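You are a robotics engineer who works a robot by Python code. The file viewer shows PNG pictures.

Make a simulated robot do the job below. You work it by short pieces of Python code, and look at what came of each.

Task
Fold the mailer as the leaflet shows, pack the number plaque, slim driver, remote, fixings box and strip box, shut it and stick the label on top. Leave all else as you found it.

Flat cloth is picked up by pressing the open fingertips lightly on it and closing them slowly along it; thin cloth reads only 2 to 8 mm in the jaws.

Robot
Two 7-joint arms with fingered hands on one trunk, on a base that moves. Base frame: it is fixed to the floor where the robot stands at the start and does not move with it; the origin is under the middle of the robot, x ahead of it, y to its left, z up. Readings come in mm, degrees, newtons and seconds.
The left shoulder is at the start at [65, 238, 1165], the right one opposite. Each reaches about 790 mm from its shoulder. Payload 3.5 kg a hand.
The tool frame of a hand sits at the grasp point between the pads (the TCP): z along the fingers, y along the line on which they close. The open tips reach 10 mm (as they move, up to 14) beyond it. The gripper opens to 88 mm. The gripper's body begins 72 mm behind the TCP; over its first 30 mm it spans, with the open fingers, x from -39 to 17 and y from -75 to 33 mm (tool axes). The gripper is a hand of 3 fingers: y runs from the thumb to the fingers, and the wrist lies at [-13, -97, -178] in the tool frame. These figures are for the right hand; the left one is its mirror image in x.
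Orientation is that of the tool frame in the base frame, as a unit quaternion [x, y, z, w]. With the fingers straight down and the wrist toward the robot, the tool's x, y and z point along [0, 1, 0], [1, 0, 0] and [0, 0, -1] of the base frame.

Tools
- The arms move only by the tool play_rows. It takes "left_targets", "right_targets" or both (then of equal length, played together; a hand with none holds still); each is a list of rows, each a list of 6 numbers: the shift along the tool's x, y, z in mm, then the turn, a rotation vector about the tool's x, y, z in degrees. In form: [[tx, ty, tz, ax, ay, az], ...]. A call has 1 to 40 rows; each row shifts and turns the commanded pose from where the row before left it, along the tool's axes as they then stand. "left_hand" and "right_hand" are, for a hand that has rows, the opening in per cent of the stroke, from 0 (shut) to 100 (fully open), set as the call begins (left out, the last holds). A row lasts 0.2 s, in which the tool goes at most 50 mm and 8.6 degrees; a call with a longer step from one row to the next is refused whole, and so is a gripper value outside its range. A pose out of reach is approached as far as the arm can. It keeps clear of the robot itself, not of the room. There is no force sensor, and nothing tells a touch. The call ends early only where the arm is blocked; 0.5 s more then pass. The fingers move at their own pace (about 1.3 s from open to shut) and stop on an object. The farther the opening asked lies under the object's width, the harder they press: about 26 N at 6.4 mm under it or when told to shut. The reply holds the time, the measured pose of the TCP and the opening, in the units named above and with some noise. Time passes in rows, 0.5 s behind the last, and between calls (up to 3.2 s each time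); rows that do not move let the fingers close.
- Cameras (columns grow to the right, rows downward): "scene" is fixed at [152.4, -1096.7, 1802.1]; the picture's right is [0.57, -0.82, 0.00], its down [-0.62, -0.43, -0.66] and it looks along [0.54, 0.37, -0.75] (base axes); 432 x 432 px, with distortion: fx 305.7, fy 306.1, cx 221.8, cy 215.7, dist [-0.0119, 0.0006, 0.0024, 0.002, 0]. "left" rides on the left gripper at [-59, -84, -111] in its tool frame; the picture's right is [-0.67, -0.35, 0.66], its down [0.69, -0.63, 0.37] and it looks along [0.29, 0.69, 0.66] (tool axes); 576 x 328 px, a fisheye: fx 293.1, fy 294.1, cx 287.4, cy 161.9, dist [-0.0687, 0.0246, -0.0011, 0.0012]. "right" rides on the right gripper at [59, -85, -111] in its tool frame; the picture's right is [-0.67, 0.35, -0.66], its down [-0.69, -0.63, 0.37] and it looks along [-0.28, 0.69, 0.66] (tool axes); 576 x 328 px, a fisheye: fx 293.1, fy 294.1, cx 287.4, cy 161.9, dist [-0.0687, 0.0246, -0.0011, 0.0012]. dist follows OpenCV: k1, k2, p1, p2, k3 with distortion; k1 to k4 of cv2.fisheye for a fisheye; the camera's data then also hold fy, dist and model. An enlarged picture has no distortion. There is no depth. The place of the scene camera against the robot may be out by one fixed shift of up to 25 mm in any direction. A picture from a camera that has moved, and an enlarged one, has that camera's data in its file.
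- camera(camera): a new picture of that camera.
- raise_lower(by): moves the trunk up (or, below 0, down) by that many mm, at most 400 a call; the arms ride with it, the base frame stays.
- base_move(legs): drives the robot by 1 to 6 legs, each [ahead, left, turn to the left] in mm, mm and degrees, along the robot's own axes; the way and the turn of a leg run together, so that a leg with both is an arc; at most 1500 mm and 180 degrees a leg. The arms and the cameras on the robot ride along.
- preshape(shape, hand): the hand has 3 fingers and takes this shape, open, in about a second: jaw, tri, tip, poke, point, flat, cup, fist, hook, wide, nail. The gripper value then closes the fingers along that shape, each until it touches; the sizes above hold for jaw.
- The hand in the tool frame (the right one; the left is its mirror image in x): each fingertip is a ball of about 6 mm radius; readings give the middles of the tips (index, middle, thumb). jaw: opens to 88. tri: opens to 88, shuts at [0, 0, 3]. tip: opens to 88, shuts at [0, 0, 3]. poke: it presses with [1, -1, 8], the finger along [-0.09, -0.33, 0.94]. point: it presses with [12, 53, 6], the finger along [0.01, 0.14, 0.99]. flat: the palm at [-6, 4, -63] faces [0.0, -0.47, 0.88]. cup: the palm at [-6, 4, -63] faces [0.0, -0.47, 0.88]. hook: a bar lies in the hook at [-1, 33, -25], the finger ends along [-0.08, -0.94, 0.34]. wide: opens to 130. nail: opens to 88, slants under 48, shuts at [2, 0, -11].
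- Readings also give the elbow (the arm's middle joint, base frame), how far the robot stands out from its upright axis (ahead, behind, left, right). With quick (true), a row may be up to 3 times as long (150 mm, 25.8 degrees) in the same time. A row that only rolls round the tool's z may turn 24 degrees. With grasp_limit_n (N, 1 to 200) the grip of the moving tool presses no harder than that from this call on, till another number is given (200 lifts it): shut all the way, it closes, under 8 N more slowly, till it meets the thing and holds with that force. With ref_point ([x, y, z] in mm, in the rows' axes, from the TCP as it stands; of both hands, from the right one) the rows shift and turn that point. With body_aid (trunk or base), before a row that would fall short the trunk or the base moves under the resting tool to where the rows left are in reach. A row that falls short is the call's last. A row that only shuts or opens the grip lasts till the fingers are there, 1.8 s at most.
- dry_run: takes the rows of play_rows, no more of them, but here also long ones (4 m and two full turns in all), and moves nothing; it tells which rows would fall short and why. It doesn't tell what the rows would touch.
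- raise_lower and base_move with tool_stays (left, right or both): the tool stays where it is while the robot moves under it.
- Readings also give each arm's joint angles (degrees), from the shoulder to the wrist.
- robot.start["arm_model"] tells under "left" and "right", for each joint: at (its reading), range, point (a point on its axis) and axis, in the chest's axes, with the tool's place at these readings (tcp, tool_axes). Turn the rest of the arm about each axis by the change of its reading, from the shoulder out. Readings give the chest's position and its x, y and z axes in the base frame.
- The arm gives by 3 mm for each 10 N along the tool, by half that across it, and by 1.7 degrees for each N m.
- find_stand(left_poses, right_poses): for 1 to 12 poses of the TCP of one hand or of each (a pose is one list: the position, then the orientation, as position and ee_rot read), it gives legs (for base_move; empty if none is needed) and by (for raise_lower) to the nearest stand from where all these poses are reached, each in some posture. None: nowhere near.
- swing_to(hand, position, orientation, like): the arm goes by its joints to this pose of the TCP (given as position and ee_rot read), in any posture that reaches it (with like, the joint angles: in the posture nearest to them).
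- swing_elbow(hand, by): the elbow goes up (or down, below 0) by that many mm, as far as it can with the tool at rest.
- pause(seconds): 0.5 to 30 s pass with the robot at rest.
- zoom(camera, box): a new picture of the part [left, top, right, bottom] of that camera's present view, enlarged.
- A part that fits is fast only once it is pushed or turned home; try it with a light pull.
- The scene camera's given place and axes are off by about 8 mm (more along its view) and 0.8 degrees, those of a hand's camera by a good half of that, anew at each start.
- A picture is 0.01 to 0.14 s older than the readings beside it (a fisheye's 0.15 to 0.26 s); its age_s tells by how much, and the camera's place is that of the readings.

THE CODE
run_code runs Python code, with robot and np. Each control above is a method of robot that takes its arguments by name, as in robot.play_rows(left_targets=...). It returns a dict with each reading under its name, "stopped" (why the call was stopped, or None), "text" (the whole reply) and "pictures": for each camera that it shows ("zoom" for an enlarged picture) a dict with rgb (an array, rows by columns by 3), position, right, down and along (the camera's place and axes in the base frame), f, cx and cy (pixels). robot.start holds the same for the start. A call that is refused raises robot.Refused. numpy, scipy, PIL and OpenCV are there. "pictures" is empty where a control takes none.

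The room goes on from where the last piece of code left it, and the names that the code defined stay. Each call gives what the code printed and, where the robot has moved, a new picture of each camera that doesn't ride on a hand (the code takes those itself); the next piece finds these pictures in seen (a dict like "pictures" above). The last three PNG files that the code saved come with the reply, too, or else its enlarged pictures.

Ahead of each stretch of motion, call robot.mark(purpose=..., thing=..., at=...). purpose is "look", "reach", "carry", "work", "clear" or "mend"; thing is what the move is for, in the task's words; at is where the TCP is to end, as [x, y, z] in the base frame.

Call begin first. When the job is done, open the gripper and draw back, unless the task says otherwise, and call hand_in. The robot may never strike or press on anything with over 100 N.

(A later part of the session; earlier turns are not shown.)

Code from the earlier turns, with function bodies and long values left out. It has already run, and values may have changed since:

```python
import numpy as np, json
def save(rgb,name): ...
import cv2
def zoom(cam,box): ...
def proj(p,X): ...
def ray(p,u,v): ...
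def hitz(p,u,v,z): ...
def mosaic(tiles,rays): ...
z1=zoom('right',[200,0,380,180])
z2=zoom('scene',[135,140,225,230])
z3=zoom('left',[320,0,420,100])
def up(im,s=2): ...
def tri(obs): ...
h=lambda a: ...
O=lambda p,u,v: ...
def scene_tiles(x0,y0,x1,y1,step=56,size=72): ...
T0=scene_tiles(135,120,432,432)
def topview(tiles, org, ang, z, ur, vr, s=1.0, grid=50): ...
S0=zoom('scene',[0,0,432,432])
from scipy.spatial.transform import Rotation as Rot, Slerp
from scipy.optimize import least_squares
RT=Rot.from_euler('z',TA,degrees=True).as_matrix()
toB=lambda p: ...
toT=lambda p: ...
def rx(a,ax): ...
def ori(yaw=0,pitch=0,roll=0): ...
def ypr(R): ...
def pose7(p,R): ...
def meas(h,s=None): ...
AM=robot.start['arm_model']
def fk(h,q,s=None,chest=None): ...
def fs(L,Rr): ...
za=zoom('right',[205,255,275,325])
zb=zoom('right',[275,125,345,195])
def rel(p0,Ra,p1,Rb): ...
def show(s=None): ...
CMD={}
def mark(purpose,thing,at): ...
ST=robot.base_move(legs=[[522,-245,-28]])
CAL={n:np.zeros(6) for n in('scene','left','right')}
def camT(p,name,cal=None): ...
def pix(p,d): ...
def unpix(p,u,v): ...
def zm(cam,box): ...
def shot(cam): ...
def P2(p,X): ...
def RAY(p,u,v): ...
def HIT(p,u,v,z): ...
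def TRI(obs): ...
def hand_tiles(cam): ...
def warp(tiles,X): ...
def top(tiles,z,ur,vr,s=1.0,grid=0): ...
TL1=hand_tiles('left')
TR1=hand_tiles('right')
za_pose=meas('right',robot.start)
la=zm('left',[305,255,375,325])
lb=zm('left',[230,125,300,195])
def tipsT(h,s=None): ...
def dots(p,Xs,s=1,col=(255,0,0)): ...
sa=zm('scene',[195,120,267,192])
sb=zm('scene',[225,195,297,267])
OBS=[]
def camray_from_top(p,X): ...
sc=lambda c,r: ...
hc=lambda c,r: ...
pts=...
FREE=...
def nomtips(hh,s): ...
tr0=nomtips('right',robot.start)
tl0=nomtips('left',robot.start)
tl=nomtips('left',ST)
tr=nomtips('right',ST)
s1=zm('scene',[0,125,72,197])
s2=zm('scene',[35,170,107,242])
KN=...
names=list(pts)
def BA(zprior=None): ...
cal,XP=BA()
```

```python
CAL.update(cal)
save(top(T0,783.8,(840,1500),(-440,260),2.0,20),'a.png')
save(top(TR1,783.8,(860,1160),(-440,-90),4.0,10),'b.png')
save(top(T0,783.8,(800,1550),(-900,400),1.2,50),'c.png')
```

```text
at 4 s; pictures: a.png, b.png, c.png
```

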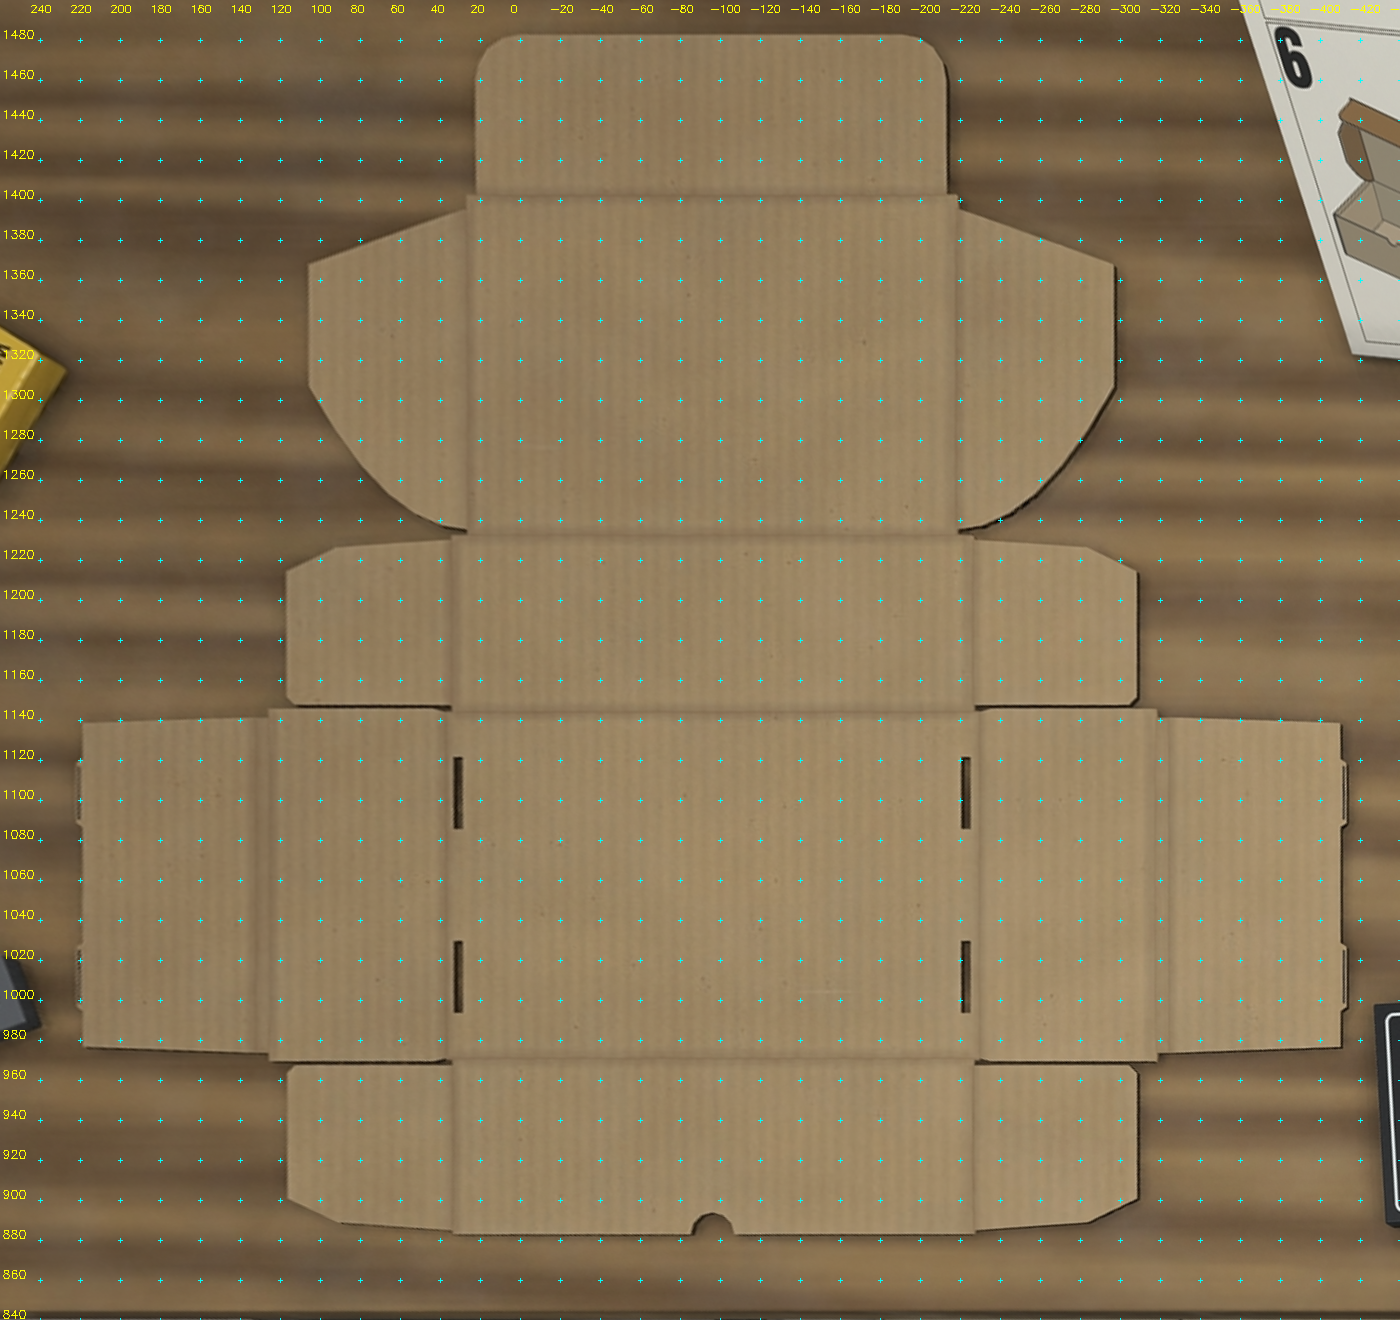

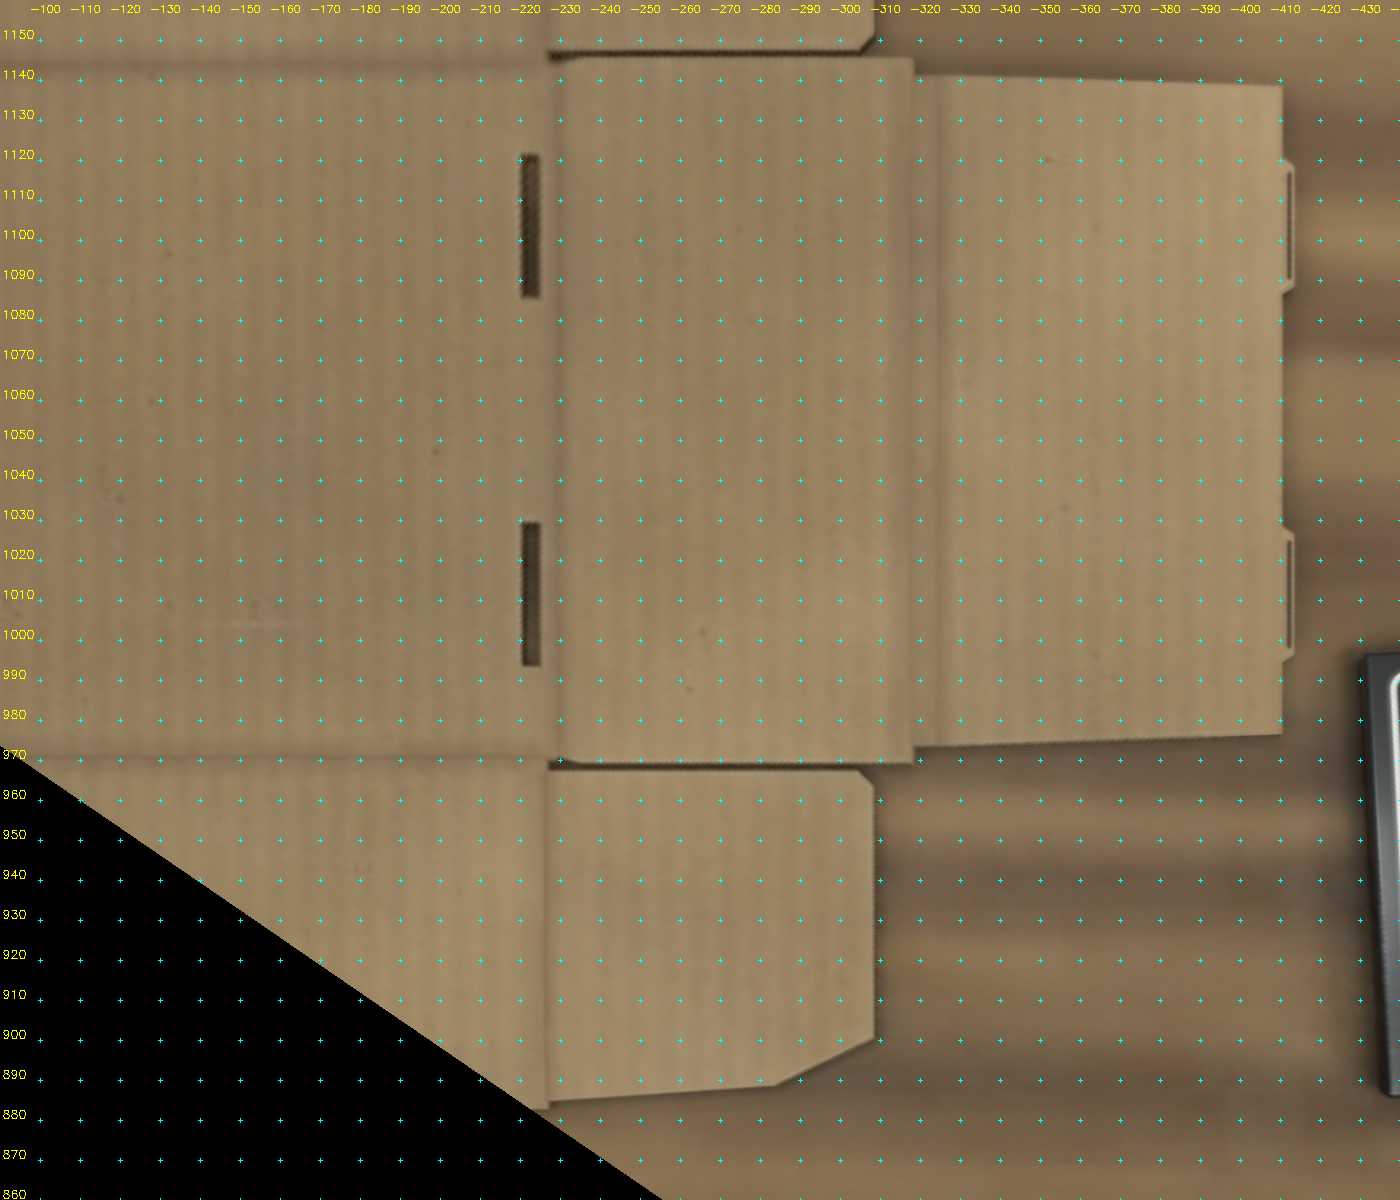

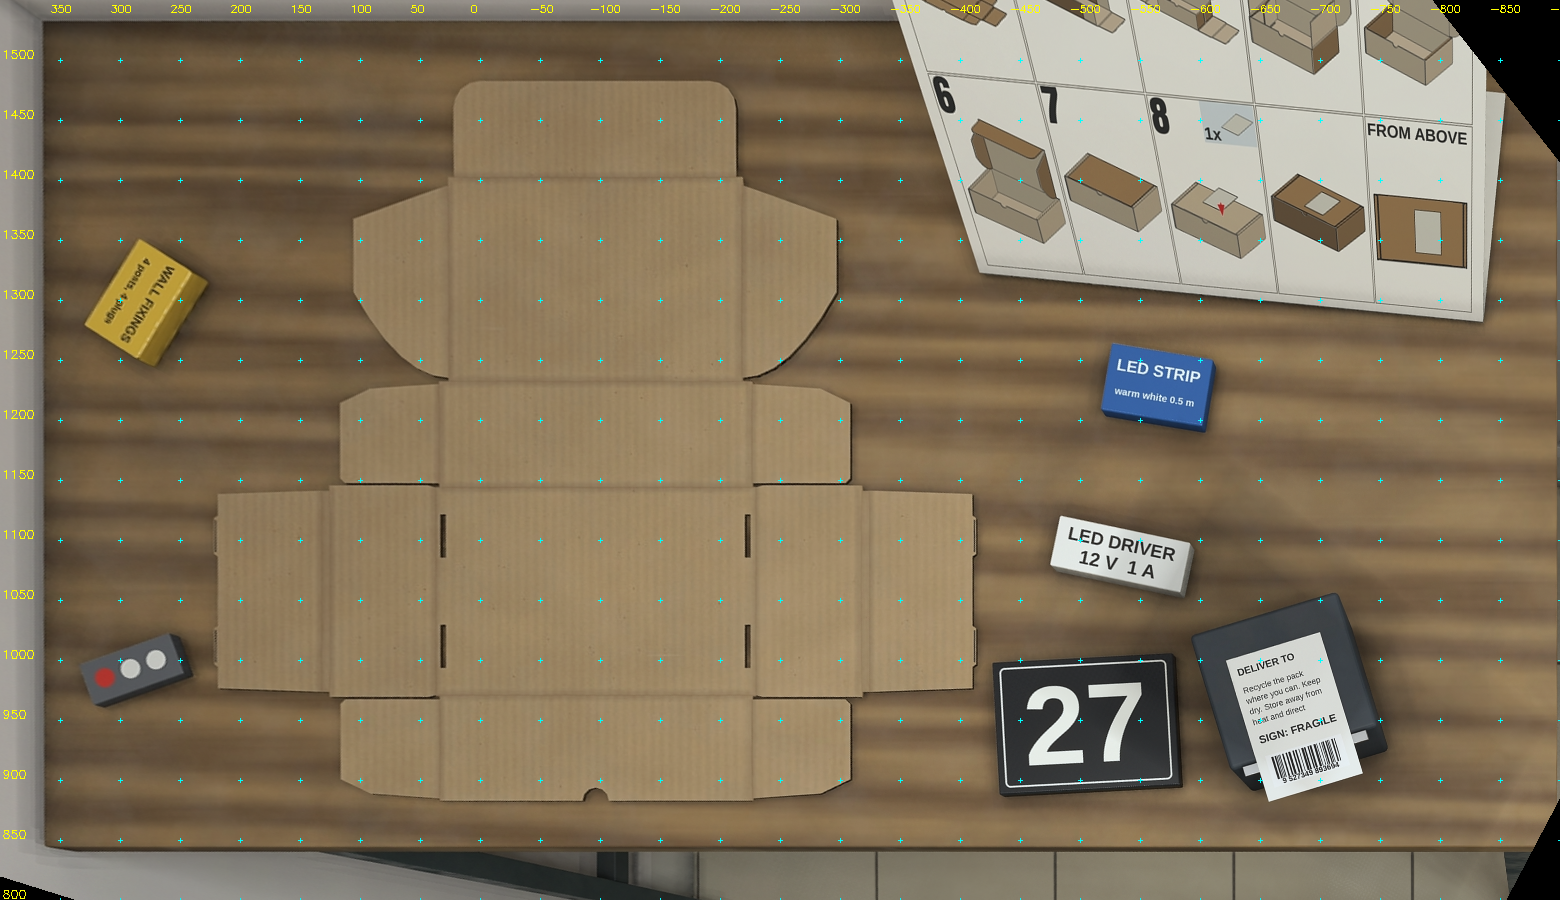

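```python
ZT=781.0
for hh in('left','right'): CMD[hh]=meas(hh)
def densify(p0,Ra,wps,vmax=40,wmax=7.5):
    """wps: list of (p,R[,speed mm/row]); returns fine path with a time axis in rows"""
    P=[np.array(p0,float)];Q=[Ra];T=[0.]
    for w in wps:
        p,R=np.array(w[0],float),w[1];v=w[2] if len(w)>2 else vmax
        d=np.linalg.norm(p-P[-1]);a=np.degrees(Rot.from_matrix(Q[-1].T@R).magnitude())
        dt=max(d/v,a/wmax,w[3] if len(w)>3 else 1e-3)
        P.append(p);Q.append(R);T.append(T[-1]+dt)
    return np.array(P),Q,np.array(T)
def sample(P,Q,T,n):
    ts=np.linspace(0,T[-1],n+1)[1:];ts[-1]=T[-1]
    S=Slerp(T,Rot.from_matrix(np.array(Q)))
    return [(np.array([np.interp(t,T,P[:,i]) for i in range(3)]),S(t).as_matrix()) for t in ts]
def plan(left=None,right=None,vmax=40,wmax=7.5,n=None):
    D={}
    for hh,w in(('left',left),('right',right)):
        if w: D[hh]=densify(*CMD[hh],w,vmax,wmax)
    N=n or max(int(np.ceil(d[2][-1]-1e-6)) for d in D.values());N=max(N,1)
    return {hh:sample(*d,N) for hh,d in D.items()}
def rows_of(hh,poses,start=None):
    p,R=start or CMD[hh];out=[]
    for q,S in poses: out.append([round(x,4) for x in rel(p,R,q,S)]);p,R=q,S
    return out
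def ik(hh,q0,p,R,iters=30):
    q=np.array(q0,float);rg=np.array(AM[hh]['range'])
    for _ in range(iters):
        P,Rt=fk(hh,q);e=np.r_[(p-P[-1])/300,Rot.from_matrix(R@Rt.T).as_rotvec()]
        if np.linalg.norm(e)<1e-3:break
        J=np.zeros((6,7))
        for i in range(7):
            dq=q.copy();dq[i]+=0.01;P_,R_=fk(hh,dq);J[:,i]=np.r_[(P_[-1]-P[-1])/300,Rot.from_matrix(R_@Rt.T).as_rotvec()]/np.radians(0.01)
        m=np.minimum(q-rg[:,0],rg[:,1]-q);W=np.diag(np.clip(m/25,0.02,1))
        q=np.clip(q+np.degrees(W@J.T@np.linalg.solve(J@W@J.T+1e-4*np.eye(6),e)),rg[:,0],rg[:,1])
    return q,np.linalg.norm(e)
def predict(pl):
    for hh,ps in pl.items():
        q=ST[hh+'_joint angles'];E=[];worst=0
        for p,R in ps:
            q,e=ik(hh,q,p,R);E.append(fk(hh,q)[0][3]);worst=max(worst,e)
        E=np.array(E);print(hh,'pred q',q,'elbow',E[-1],'vrange',E[:,1].min().round(),E[:,1].max().round(),'zmin',E[:,2].min().round(),'err',round(worst,3))
def dry(pl):
    n=len(next(iter(pl.values())));k=int(np.ceil(n/40))
    kw={hh+'_targets':rows_of(hh,ps[::-1][::k][::-1]) for hh,ps in pl.items()}
    t=robot.dry_run(**kw)['text'];print('DRY n=%d:'%n,' | '.join(l for l in t.split('\n') if 'fingertips' not in l));return 'fall short' not in t
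def play(pl,check=True,quiet=False,**kw):
    global ST
    if check and not dry(pl): raise RuntimeError('dry run falls short')
    n=len(next(iter(pl.values())))
    for i in range(0,n,40):
        a={hh+'_targets':rows_of(hh,ps[i:i+40]) for hh,ps in pl.items()}
        ST=robot.play_rows(**a,**(kw if i==0 else {}))
        if ST.get('stopped'):
            print(ST['text'][:600])
            for hh in pl: CMD[hh]=meas(hh)
            show();raise RuntimeError('stopped')
        for hh,ps in pl.items(): CMD[hh]=ps[i:i+40][-1]
    if not quiet: show()
def shape(hh,s):
    global ST
    ST=robot.preshape(shape=s,hand=hh);print(hh,s,ST[hh+'_fingertips'],ST[hh+'_gripper_width'])
# ---- mailer model
BOX=dict(u=1057.5,v=-96.,yaw=0.,F=0,B=0,L=0,T=0,FL=0,FR=0,BL=0,BR=0,SL=0,SR=0,ML=0,MR=0,IL=0,IR=0,DL=0,DR=0)
def hinge(o,axis,ang):
    R=Rot.from_rotvec(np.array(axis,float)*np.radians(ang)).as_matrix();M=np.eye(4);M[:3,:3]=R;M[:3,3]=np.array(o)-R@np.array(o,float);return M
def frames(B):
    M0=np.eye(4);M0[:3,:3]=rx(B['yaw'],'z');M0[:3,3]=[B['u'],B['v'],ZT+1.5]
    F={'base':M0}
    F['F']=M0@hinge([-86.5,0,0],[0,1,0],B['F']);F['B']=M0@hinge([86.5,0,0],[0,-1,0],B['B'])
    F['L']=F['B']@hinge([175,0,0],[0,-1,0],B['L']);F['T']=F['L']@hinge([345,0,0],[0,-1,0],B['T'])
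    for s,k in((1,'L'),(-1,'R')):
        F['F'+k]=F['F']@hinge([0,s*130.5,0],[s,0,0],B['F'+k]);F['B'+k]=F['B']@hinge([0,s*130.5,0],[s,0,0],B['B'+k])
        F['S'+k]=M0@hinge([0,s*133.5,0],[s,0,0],B['S'+k]);F['M'+k]=F['S'+k]@hinge([0,s*221.5,0],[s,0,0],B['M'+k])
        F['I'+k]=F['M'+k]@hinge([0,s*228,0],[s,0,0],B['I'+k]);F['D'+k]=F['L']@hinge([0,s*122.5,0],[s,0,0],B['D'+k])
    return F
POLY={'base':[(-86.5,-133.5),(86.5,-133.5),(86.5,133.5),(-86.5,133.5)],'F':[(-86.5,-130.5),(-174.5,-130.5),(-174.5,130.5),(-86.5,130.5)],
'B':[(86.5,-130.5),(175,-130.5),(175,130.5),(86.5,130.5)],'L':[(175,-122.5),(345,-122.5),(345,122.5),(175,122.5)],
'T':[(345,-118),(405,-118),(419,-112),(425,-98),(425,98),(419,112),(405,118),(345,118)]}
for s,k in((1,'L'),(-1,'R')):
    m=lambda l,sa=1:[(sa*a,s*b) for a,b in l]
    tab=[(90,130.5),(90,208.5),(94,212.5),(157,212.5),(169,188),(173,130.5)]
    POLY['F'+k]=m(tab,-1);POLY['B'+k]=m(tab)
    POLY['S'+k]=m([(-88,133.5),(-88,221.5),(88,221.5),(88,133.5)]);POLY['M'+k]=m([(-84,221.5),(-84,228),(84,228),(84,221.5)])
    POLY['I'+k]=m([(-84,228),(-81,314.5),(81,314.5),(84,228)])
    POLY['D'+k]=m([(177,122.5),(179,134),(185,149),(194,162),(208,175),(250,201),(310.5,201),(338,122.5)])
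def bp(panel,a,b,z=0,B=None):
    return (frames(B or BOX)[panel]@np.array([a,b,z,1.]))[:3]
def overlay(p,B=None,s=2,extra=(),only=None):
    B=B or BOX;F=frames(B);im=up(p['rgb'],s).copy() if s!=1 else p['rgb'].copy()
    c,Rc=camT(p,p['name'])
    for k,pl_ in POLY.items():
        if only and k not in only: continue
        V=np.array([(F[k]@[a,b,0,1])[:3] for a,b in pl_+pl_[:1]])
        X=np.vstack([np.linspace(V[i],V[i+1],max(2,int(np.linalg.norm(V[i+1]-V[i])/4))) for i in range(len(V)-1)])
        ok=((X-c)@Rc[:,2])/np.linalg.norm(X-c,axis=1)>0.3
        for q in (P2(p,X[ok])+0.5)*s-0.5:
            if np.all(np.abs(q)<1e4): cv2.circle(im,(int(round(q[0])),int(round(q[1]))),1,(0,255,255),-1)
    for X in extra:
        q=(P2(p,X)+0.5)*s-0.5
        if np.all(np.abs(q)<1e4): cv2.drawMarker(im,(int(round(q[0])),int(round(q[1]))),(255,0,0),cv2.MARKER_CROSS,11,1)
    return im
for yaw in(-60,-75,-90):
    pl=plan(left=[((1080,-35,800),ori(yaw))],right=[((895,-165,830),ori(20,20))])
    predict(pl);dry(pl)
print(robot.dry_run(right_targets=[[0]*6],left_targets=[[0]*6])['text'],toB(tipsT('right')),toB(tipsT('left')))
```

```text
left pred q [  34.2    1.6   -3.1   86.3   62.5 -102.2  -10.9] elbow [773.1 117.2 899.7] vrange 25.0 117.0 zmin 900.0 err 0.0
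right pred q [  1.4  23.8 -47.1 136.4   2.3 -79.1  58.5] elbow [ 600.7 -452.2  872.2] vrange -632.0 -452.0 zmin 872.0 err 0.027
DRY n=9: right hand would fall short: row 5, 6 (row 5: joint 4 at its end (1 is at the shoulder); short by 26.0 mm and 2.0 degrees; another posture of the arm reaches the last pose; with body_aid the robot looks for a place from which the rows are in reach)
left pred q [  38.4    1.2    0.4   79.5   71.8 -110.5  -22.6] elbow [792.1 112.7 912.1] vrange 23.0 113.0 zmin 911.0 err 0.0
right pred q [  0.4  22.7 -46.2 136.4   2.2 -78.4  56.6] elbow [ 595.  -447.5  870.8] vrange -632.0 -447.0 zmin 871.0 err 0.025
DRY n=11: right hand would fall short: row 6, 7, 8 (row 6: joint 4 at its end (1 is at the shoulder); short by 20.0 mm and 2.0 degrees; another posture of the arm reaches the last pose; with body_aid the robot looks for a place from which the rows are in reach)
left pred q [  43.5    0.9    3.2   71.2   79.5 -119.7  -32.4] elbow [813.2 106.9 928.5] vrange 22.0 107.0 zmin 921.0 err 0.0
right pred q [ -1.5  20.8 -44.7 136.3   2.1 -77.2  53.3] elbow [ 584.8 -438.6  868.7] vrange -632.0 -438.0 zmin 868.0 err 0.024
DRY n=13: right hand would fall short: row 7, 8 (row 7: joint 4 at its end (1 is at the shoulder); short by 17.0 mm and 2.0 degrees; another posture of the arm reaches the last pose; with body_aid the robot looks for a place from which the rows are in reach)
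every row is in reach
left fingertips at the last pose, as now bent (base frame): [[1007.0, -598.0, 1009.0], [1014.0, -586.0, 1008.0], [921.0, -548.0, 1010.0]]
right fingertips at the last pose, as now bent (base frame): [[743.0, -863.0, 1009.0], [737.0, -876.0, 1008.0], [653.0, -821.0, 1010.0]] [[ 743.5 -864.4 1008.1]
 [ 737.8 -877.7 1005.8]
 [ 653.4 -822.8 1008.5]] [[1006.9 -599.7 1007.6]
 [1014.9 -588.3 1006.5]
 [ 921.7 -549.  1008.3]]
at 4 s; pictures: scene
```

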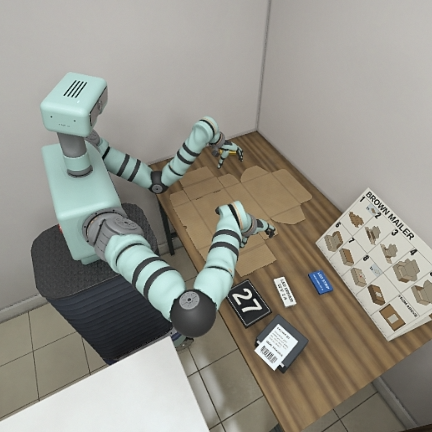

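```python
def bez(p0,p1,p2,n=8): return [(1-t)**2*np.array(p0,float)+2*t*(1-t)*np.array(p1,float)+t*t*np.array(p2,float) for t in np.linspace(0,1,n+1)[1:]]
def slerp(Ra,Rb,t): return Ra@Rot.from_rotvec(t*Rot.from_matrix(Ra.T@Rb).as_rotvec()).as_matrix()
def curve(hh,via,p,R,n=8,start=None,v=None):
    p0,Ra=start or CMD[hh]
    return [(q,slerp(Ra,R,(i+1)/n))+((v,) if v else ()) for i,q in enumerate(bez(p0,via,p,n))]
pl=plan(left=[((1075,-35,803),ori(-75))],right=curve('right',(1020,-260,850),(895,-150,825),ori(15,20)))
predict(pl)
if dry(pl):
    mark('reach','mailer',(895,-150,825))
    shape('right','nail')
    play(pl,right_hand=45,left_hand=60)
    print(ST['right_fingertips'],ST['left_fingertips'])
    cr=shot('right');cl=shot('left')
    save(overlay(cr,extra=tipsT('right')),'a.png');save(overlay(cl,extra=np.vstack([tipsT('right'),tipsT('left')])),'b.png')
```

```text
left pred q [  37.6    0.8    0.5   81.4   72.1 -112.   -21.4] elbow [788.3 111.5 909.6] vrange 23.0 111.0 zmin 909.0 err 0.0
right pred q [  37.9   36.9  -80.4  134.4   13.4 -108.5  114.6] elbow [ 779.2 -487.1  941.9] vrange -630.0 -487.0 zmin 942.0 err 0.0
DRY n=11: every row is in reach
right nail [[0.5, 47.6, 2.3], [-8.8, -3.4, -36.7], [0.0, -50.2, 1.1]] 85.6
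DRY n=11: every row is in reach
left [1075.3  -34.4  804.4] [-75.1  -0.    0.1] w 53.5 jaw  err(meas-cmd) [0.3 0.6 1.4] [ 0.  -0.1 -0.1] 
    elbow [804.6 184.6 929.3] q [39.8, 16.8, -19.0, 82.5, 82.6, -96.0, -16.4]
right [ 893.4 -151.1  826.4] [15.  19.9  0.1] w 40.2 nail  err(meas-cmd) [-1.6 -1.1  1.4] [ 0.   0.1 -0. ] 
    elbow [ 774.4 -491.1  941.9] q [36.4, 37.1, -79.6, 135.1, 12.5, -108.2, 113.4]
t 8.2 base [ 561.1 -111.7] 0.2 chest [ 570.5 -108.7 1162.8] [-239.0, 216.0] [556.0, 250.0, 362.0, 439.0]
[[1.4, 26.3, -10.7], [-7.5, -2.6, -38.7], [-0.2, -27.0, -10.9]] [[-5.0, 32.3, 3.6], [9.6, 31.6, 2.9], [0.5, -32.1, 3.1]]
at 8 s; pictures: scene, a.png, b.png
```

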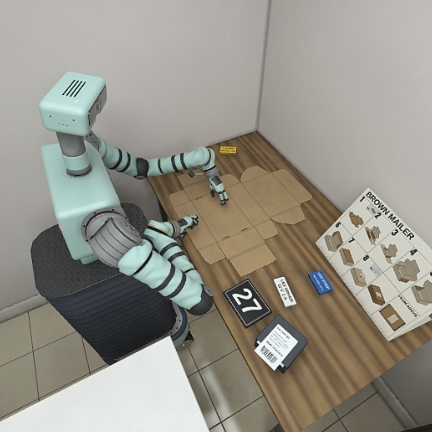

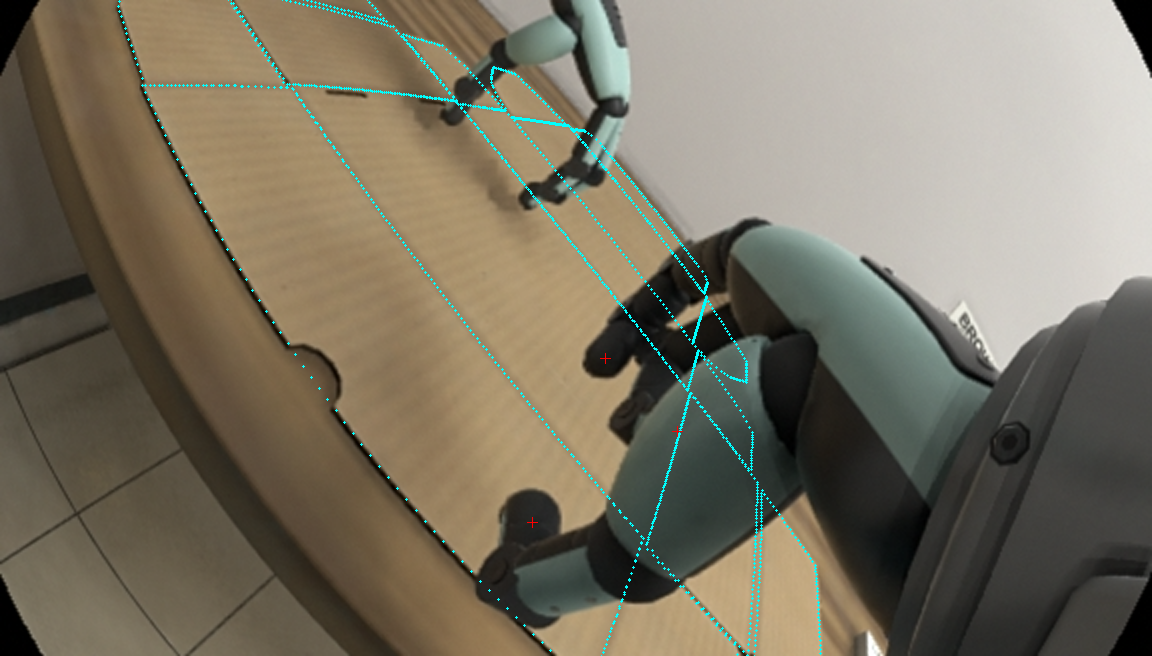

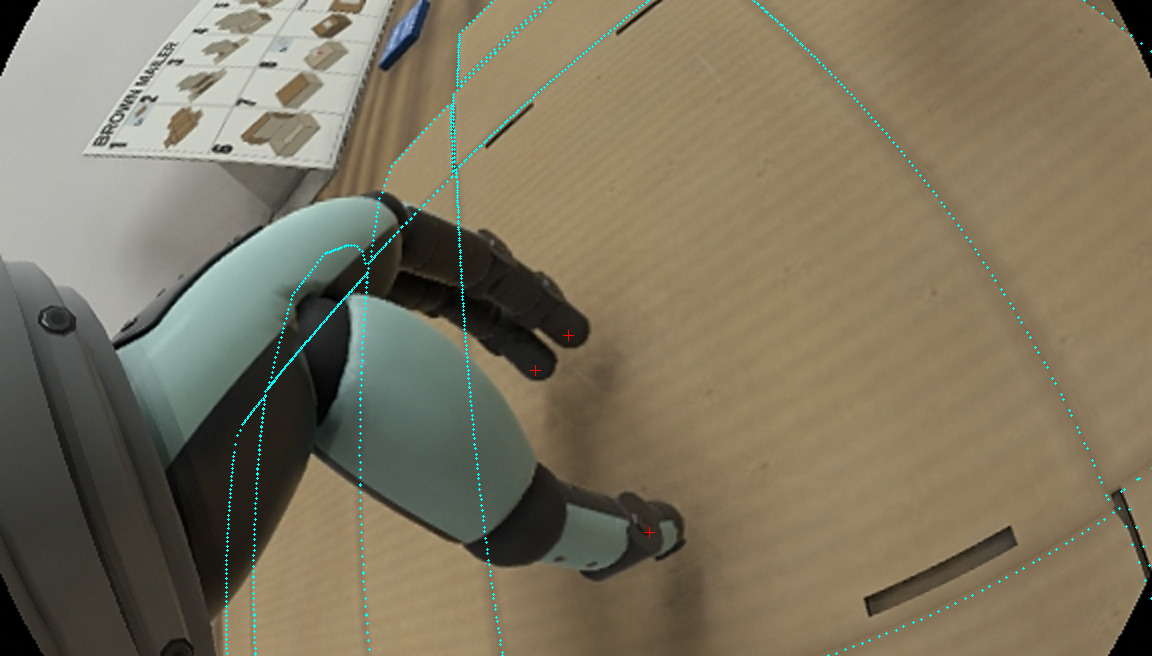

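```python
n1=zm('right',[220,225,320,325]);n2=zm('scene',[160,195,220,255])
p,R=meas('right');t=np.array(ST['right_fingertips'][2])
ex=[p+R@t]+[p+R@(t+20*np.array([0,-np.sin(np.radians(a)),-np.cos(np.radians(a))])) for a in(0,30,45,60,75,90)]
save(dots(n1,ex,2),'a.png');save(dots(n2,tipsT('right'),2),'b.png')
print(robot.dry_run(right_targets=[[0]*6],left_targets=[[0]*6])['text'],toB(tipsT('right')),toB(tipsT('left')))
```

```text
every row is in reach
left fingertips at the last pose, as now bent (base frame): [[920.0, -564.0, 800.0], [934.0, -567.0, 801.0], [940.0, -502.0, 801.0]]
right fingertips at the last pose, as now bent (base frame): [[739.0, -555.0, 846.0], [702.0, -556.0, 862.0], [691.0, -545.0, 827.0]] [[ 738.8 -556.2  845.4]
 [ 701.  -556.6  861.9]
 [ 689.5 -546.4  827.5]] [[ 921.1 -565.5  800.8]
 [ 935.5 -568.2  801.5]
 [ 941.1 -504.   801.3]]
at 8 s; pictures: scene, a.png, b.png
```

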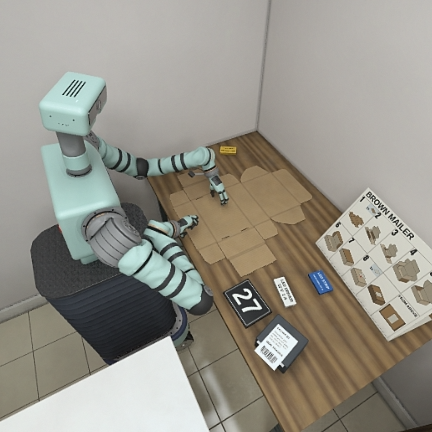

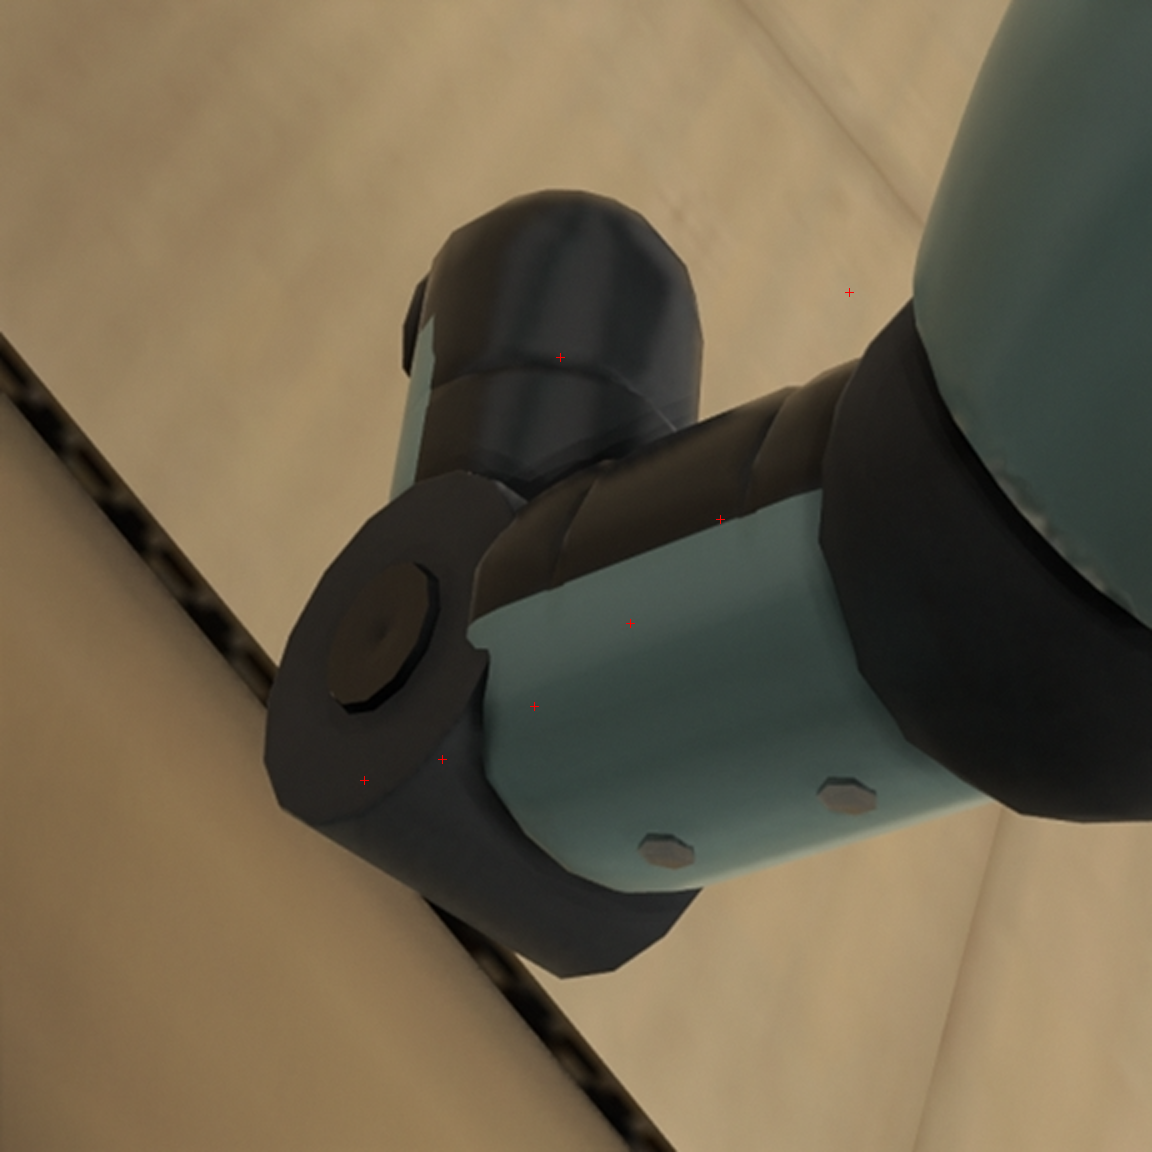

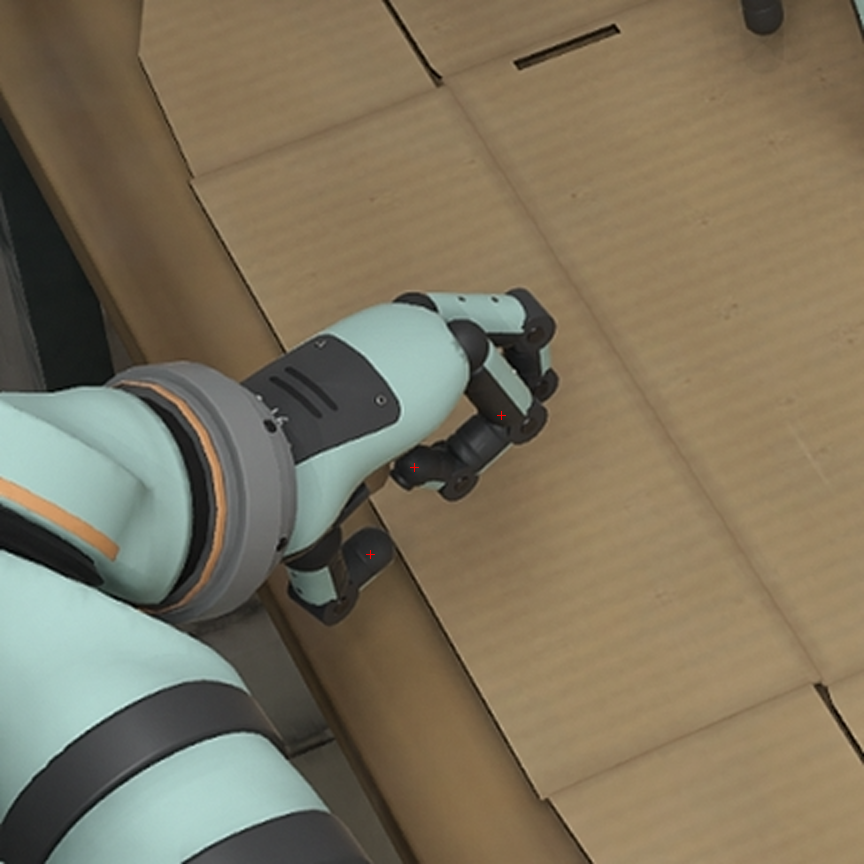

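```python
def tool_hit(pic,u,v,pose,x=0):
    c,d=RAY(pic,u,v);p,R=pose;c=R.T@(c-p);d=R.T@d;return c+d*(x-c[0])/d[0]
for uv,x in(((190,478),0),((128,460),5),((140,430),5),((250,495),-5),((255,470),-5),((195,455),0),((180,493),0),((318,200),8.5)):
    print(uv,tool_hit(za,*uv,za_pose,x))
print('knuckle',tool_hit(n1,h(380),h(635),meas('right'),8.5),tool_hit(n1,h(380),h(635),meas('right'),7.5),'nail',tool_hit(n1,h(405),h(330),meas('right'),5),tool_hit(n1,h(420),h(280),meas('right'),5),tool_hit(n1,h(405),h(372),meas('right'),5))
n3=zm('right',[280,150,340,210]);save(n3['rgb'],'a.png')
n4=zm('scene',[176,218,196,238]);save(up(n4['rgb']),'b.png')
```

```text
(190, 478) [  0.  -57.8  -0.8]
(128, 460) [  5.  -59.2  -2.1]
(140, 430) [  5.  -57.4  -1.6]
(250, 495) [ -5.  -56.4   0.3]
(255, 470) [ -5.  -54.9   1.2]
(195, 455) [  0.  -56.4   0. ]
(180, 493) [  0.  -58.7  -0.5]
(318, 200) [  8.5 -45.5 -16.5]
knuckle [  8.5 -46.6 -23. ] [  7.5 -45.9 -21.2] nail [  5.  -28.2  -5.6] [  5.  -25.3  -4.6] [  5.  -30.8  -7.7]
at 8 s; pictures: a.png, b.png
```

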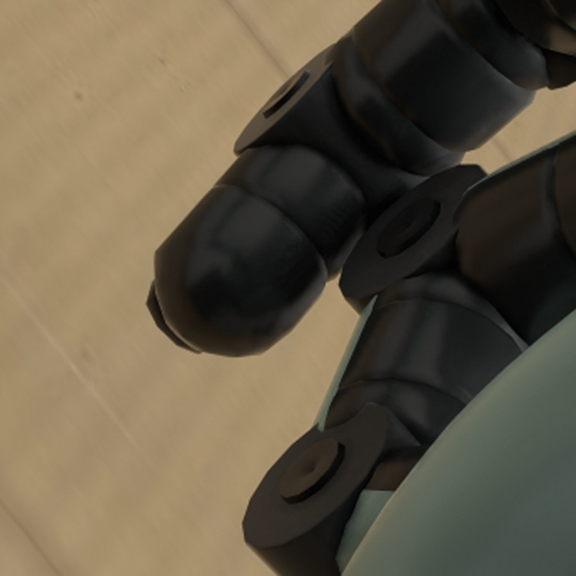

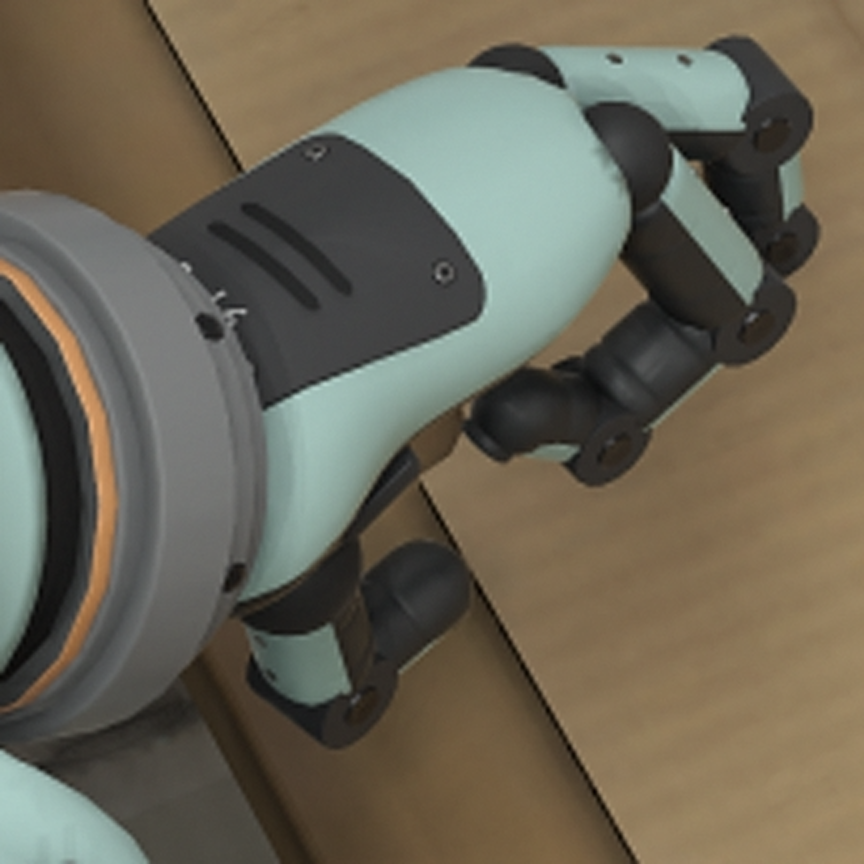

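```python
import re
def drytips(hh):
    t=robot.dry_run(**{hh+'_targets':[[0]*6]})['text'];l=[x for x in t.split('\n') if hh+' fingertips' in x][0]
    return toT(np.array(json.loads(l[l.index('[['):])))
def cmdpos(hh): return (drytips(hh)-np.array(ST[hh+'_fingertips'])@CMD[hh][1].T).mean(0)
for hh in CMD:
    print(hh,CMD[hh][0],cmdpos(hh),meas(hh)[0]); CMD[hh]=((cmdpos(hh)*2+meas(hh)[0])/3,CMD[hh][1])
def at(tip,X,R): return np.array(X,float)-R@np.array(tip,float)
TH=np.array([0,-27,-10.9]); IX=np.array([1.4,26.5,-10.8])
Rn=ori(8,7)
pl=plan(left=[((1075,-35,797),ori(-75),20),((1075,-35,788.5),ori(-75),5)],
        right=[(at(TH,(869,-160,798),Rn),Rn,20),(at(TH,(871,-160,788),Rn),Rn,5)])
mark('reach','mailer',pl['right'][-1][0])
play(pl)
print(ST['right_fingertips'],ST['left_fingertips'],tipsT('right'),tipsT('left'),cmdpos('left'),cmdpos('right'))
save(overlay(zm('right',[190,190,328,328]),extra=tipsT('right')),'a.png');save(overlay(shot('left'),extra=tipsT('left')),'b.png')
```

```text
left [1075.  -35.  803.] [1073.5  -33.6  803.9] [1075.3  -34.4  804.4]
right [ 895. -150.  825.] [ 893.7 -149.7  826.5] [ 893.4 -151.1  826.4]
DRY n=5: every row is in reach
left [1074.8  -34.   792.4] [-75.    0.1   0.2] w 53.1 jaw  err(meas-cmd) [-0.2  1.   3.9] [-0.  -0.3  0. ] 
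    elbow [801.8 180.1 927.6] q [39.2, 16.2, -19.0, 80.6, 81.4, -93.8, -19.1]
right [ 899.1 -157.2  779.6] [ 8.1  7.1 -0.2] w 40.2 nail  err(meas-cmd) [ 0.3 -1.1 -0.9] [-0.2 -0.2  0.1] 
    elbow [ 767.1 -472.6  929.1] q [33.6, 32.8, -72.6, 126.9, 26.5, -110.5, 113.3]
t 9.6 base [ 561.1 -111.7] 0.2 chest [ 568.5 -108.4 1162. ] [-239.0, 216.0] [557.0, 250.0, 359.0, 424.0]
[[1.4, 26.3, -10.7], [-7.5, -2.6, -38.7], [-0.2, -27.0, -10.9]] [[-5.0, 32.3, 3.6], [9.6, 31.6, 2.9], [0.5, -32.1, 3.1]] [[ 923.5 -152.3  793.5]
 [ 892.9 -165.5  817.7]
 [ 871.3 -161.3  787.1]] [[1078.3  -66.5  788.8]
 [1092.2  -62.   789.6]
 [1066.9   -2.9  789.3]] [1074.2  -34.3  787.9] [ 899.1 -155.7  780.5]
at 10 s; pictures: scene, a.png, b.png
```

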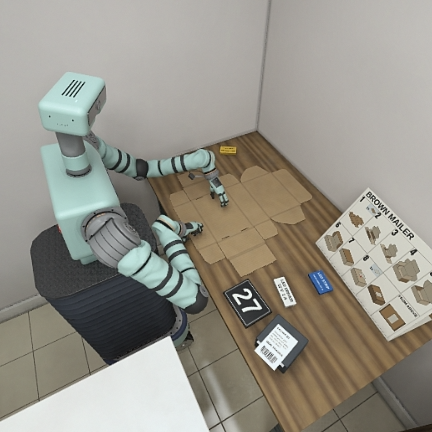

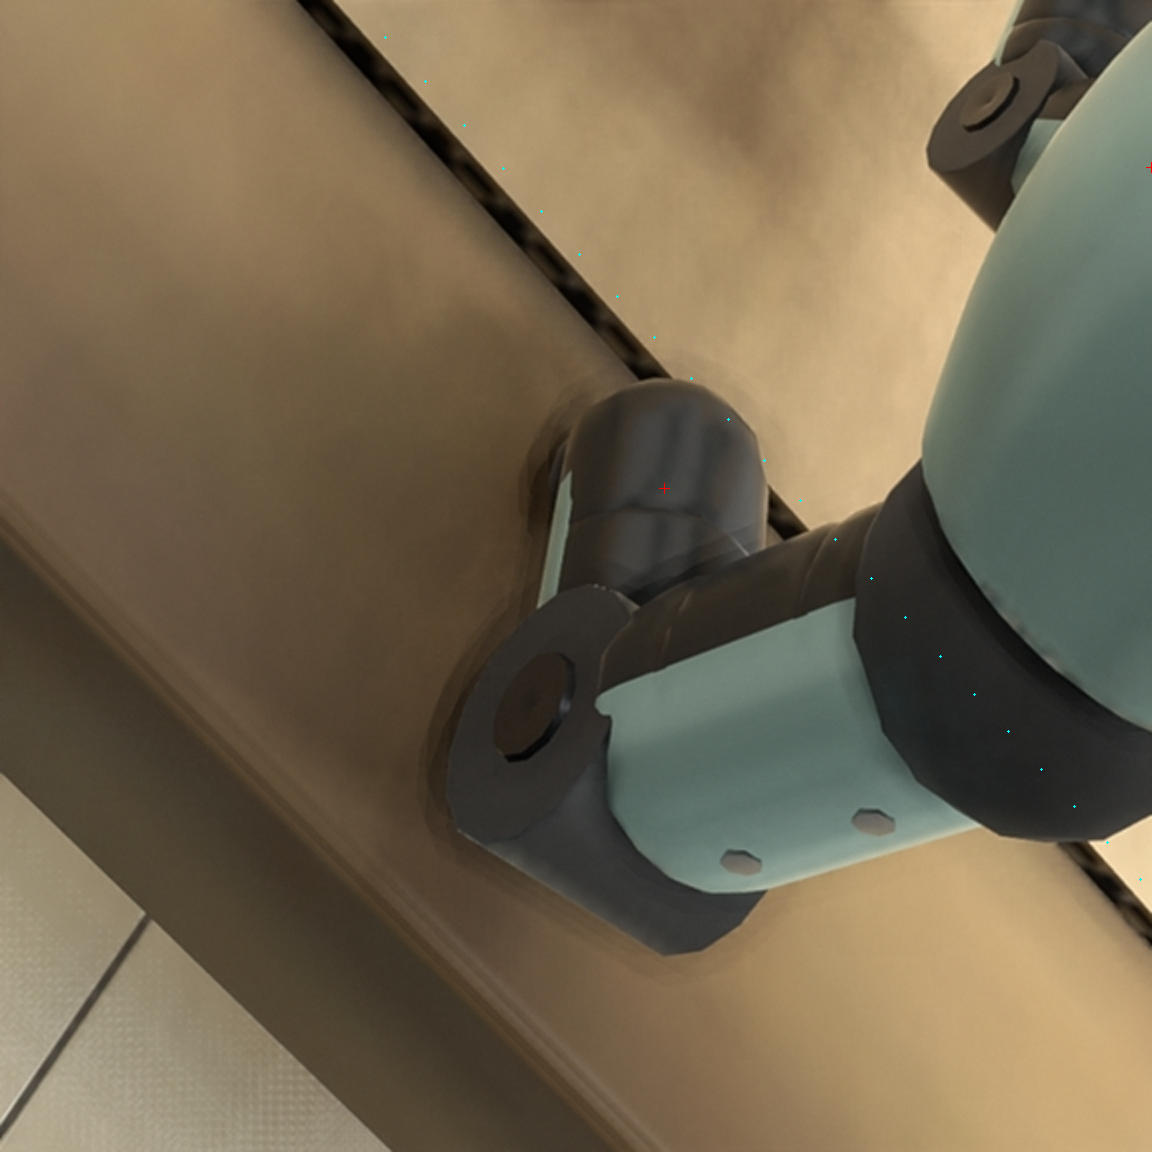

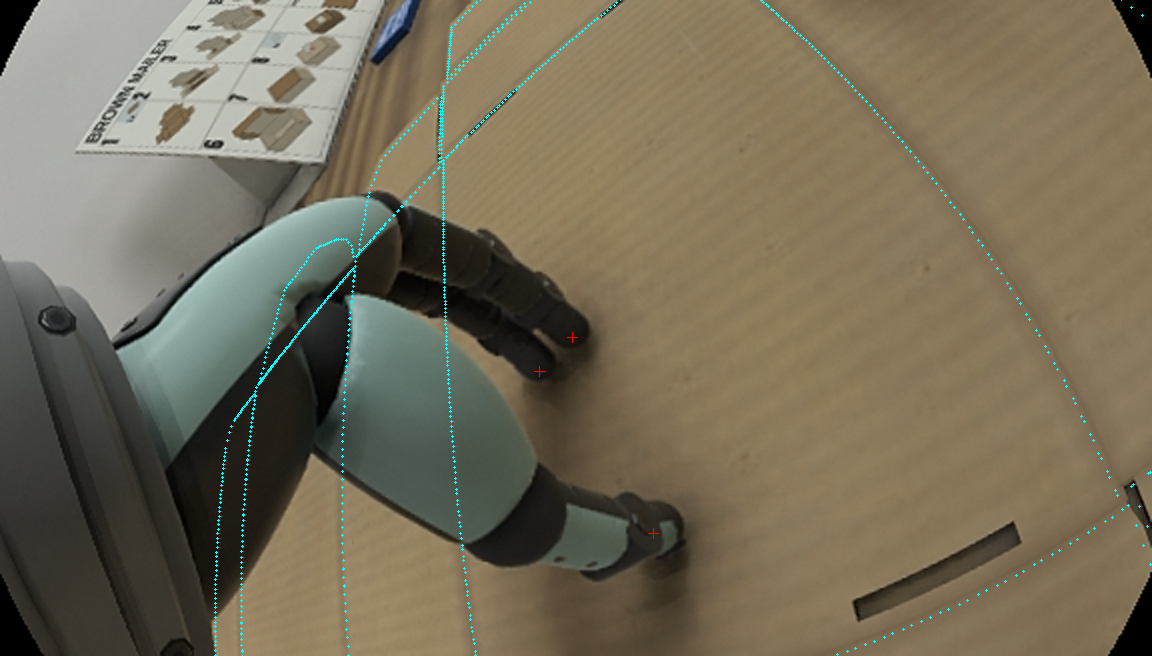

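```python
mark('work','mailer front wall',at(TH,(880,-160,785),Rn))
pl=plan(right=[(at(TH,(873,-160,785),Rn),Rn,4),(at(TH,(880,-160,785),Rn),Rn,4)])
play(pl)
print(ST['right_fingertips'],tipsT('right'),cmdpos('right'))
save(overlay(zm('right',[190,190,328,328]),extra=tipsT('right')),'a.png');save(overlay(shot('right'),extra=tipsT('left')),'b.png')
```

```text
DRY n=3: every row is in reach
left [1074.5  -34.   792.4] [-75.1   0.1   0.4] w 53.1 jaw  err(meas-cmd) [-0.5  1.   3.9] [ 0.  -0.4 -0.1] 
    elbow [804.3 181.8 925. ] q [39.3, 16.2, -19.0, 80.5, 81.3, -93.7, -19.3]
right [ 906.1 -154.9  778.7] [ 8.2  7.  -0. ] w 40.6 nail  err(meas-cmd) [-1.7  1.1  1.2] [-0.   0.   0.2] 
    elbow [ 774.3 -472.   928. ] q [35.5, 33.1, -72.9, 125.4, 27.5, -108.9, 113.6]
t 10.7 base [ 561.1 -111.7] 0.1 chest [ 566.9 -109.4 1162.5] [-239.0, 216.0] [556.0, 250.0, 359.0, 423.0]
[[1.4, 26.3, -10.7], [-7.5, -2.6, -38.7], [0.9, -26.7, -10.6]] [[ 930.5 -150.   792.5]
 [ 900.  -163.4  816.8]
 [ 878.5 -158.   786. ]] [ 907.8 -155.6  777.6]
at 11 s; pictures: scene, a.png, b.png
```

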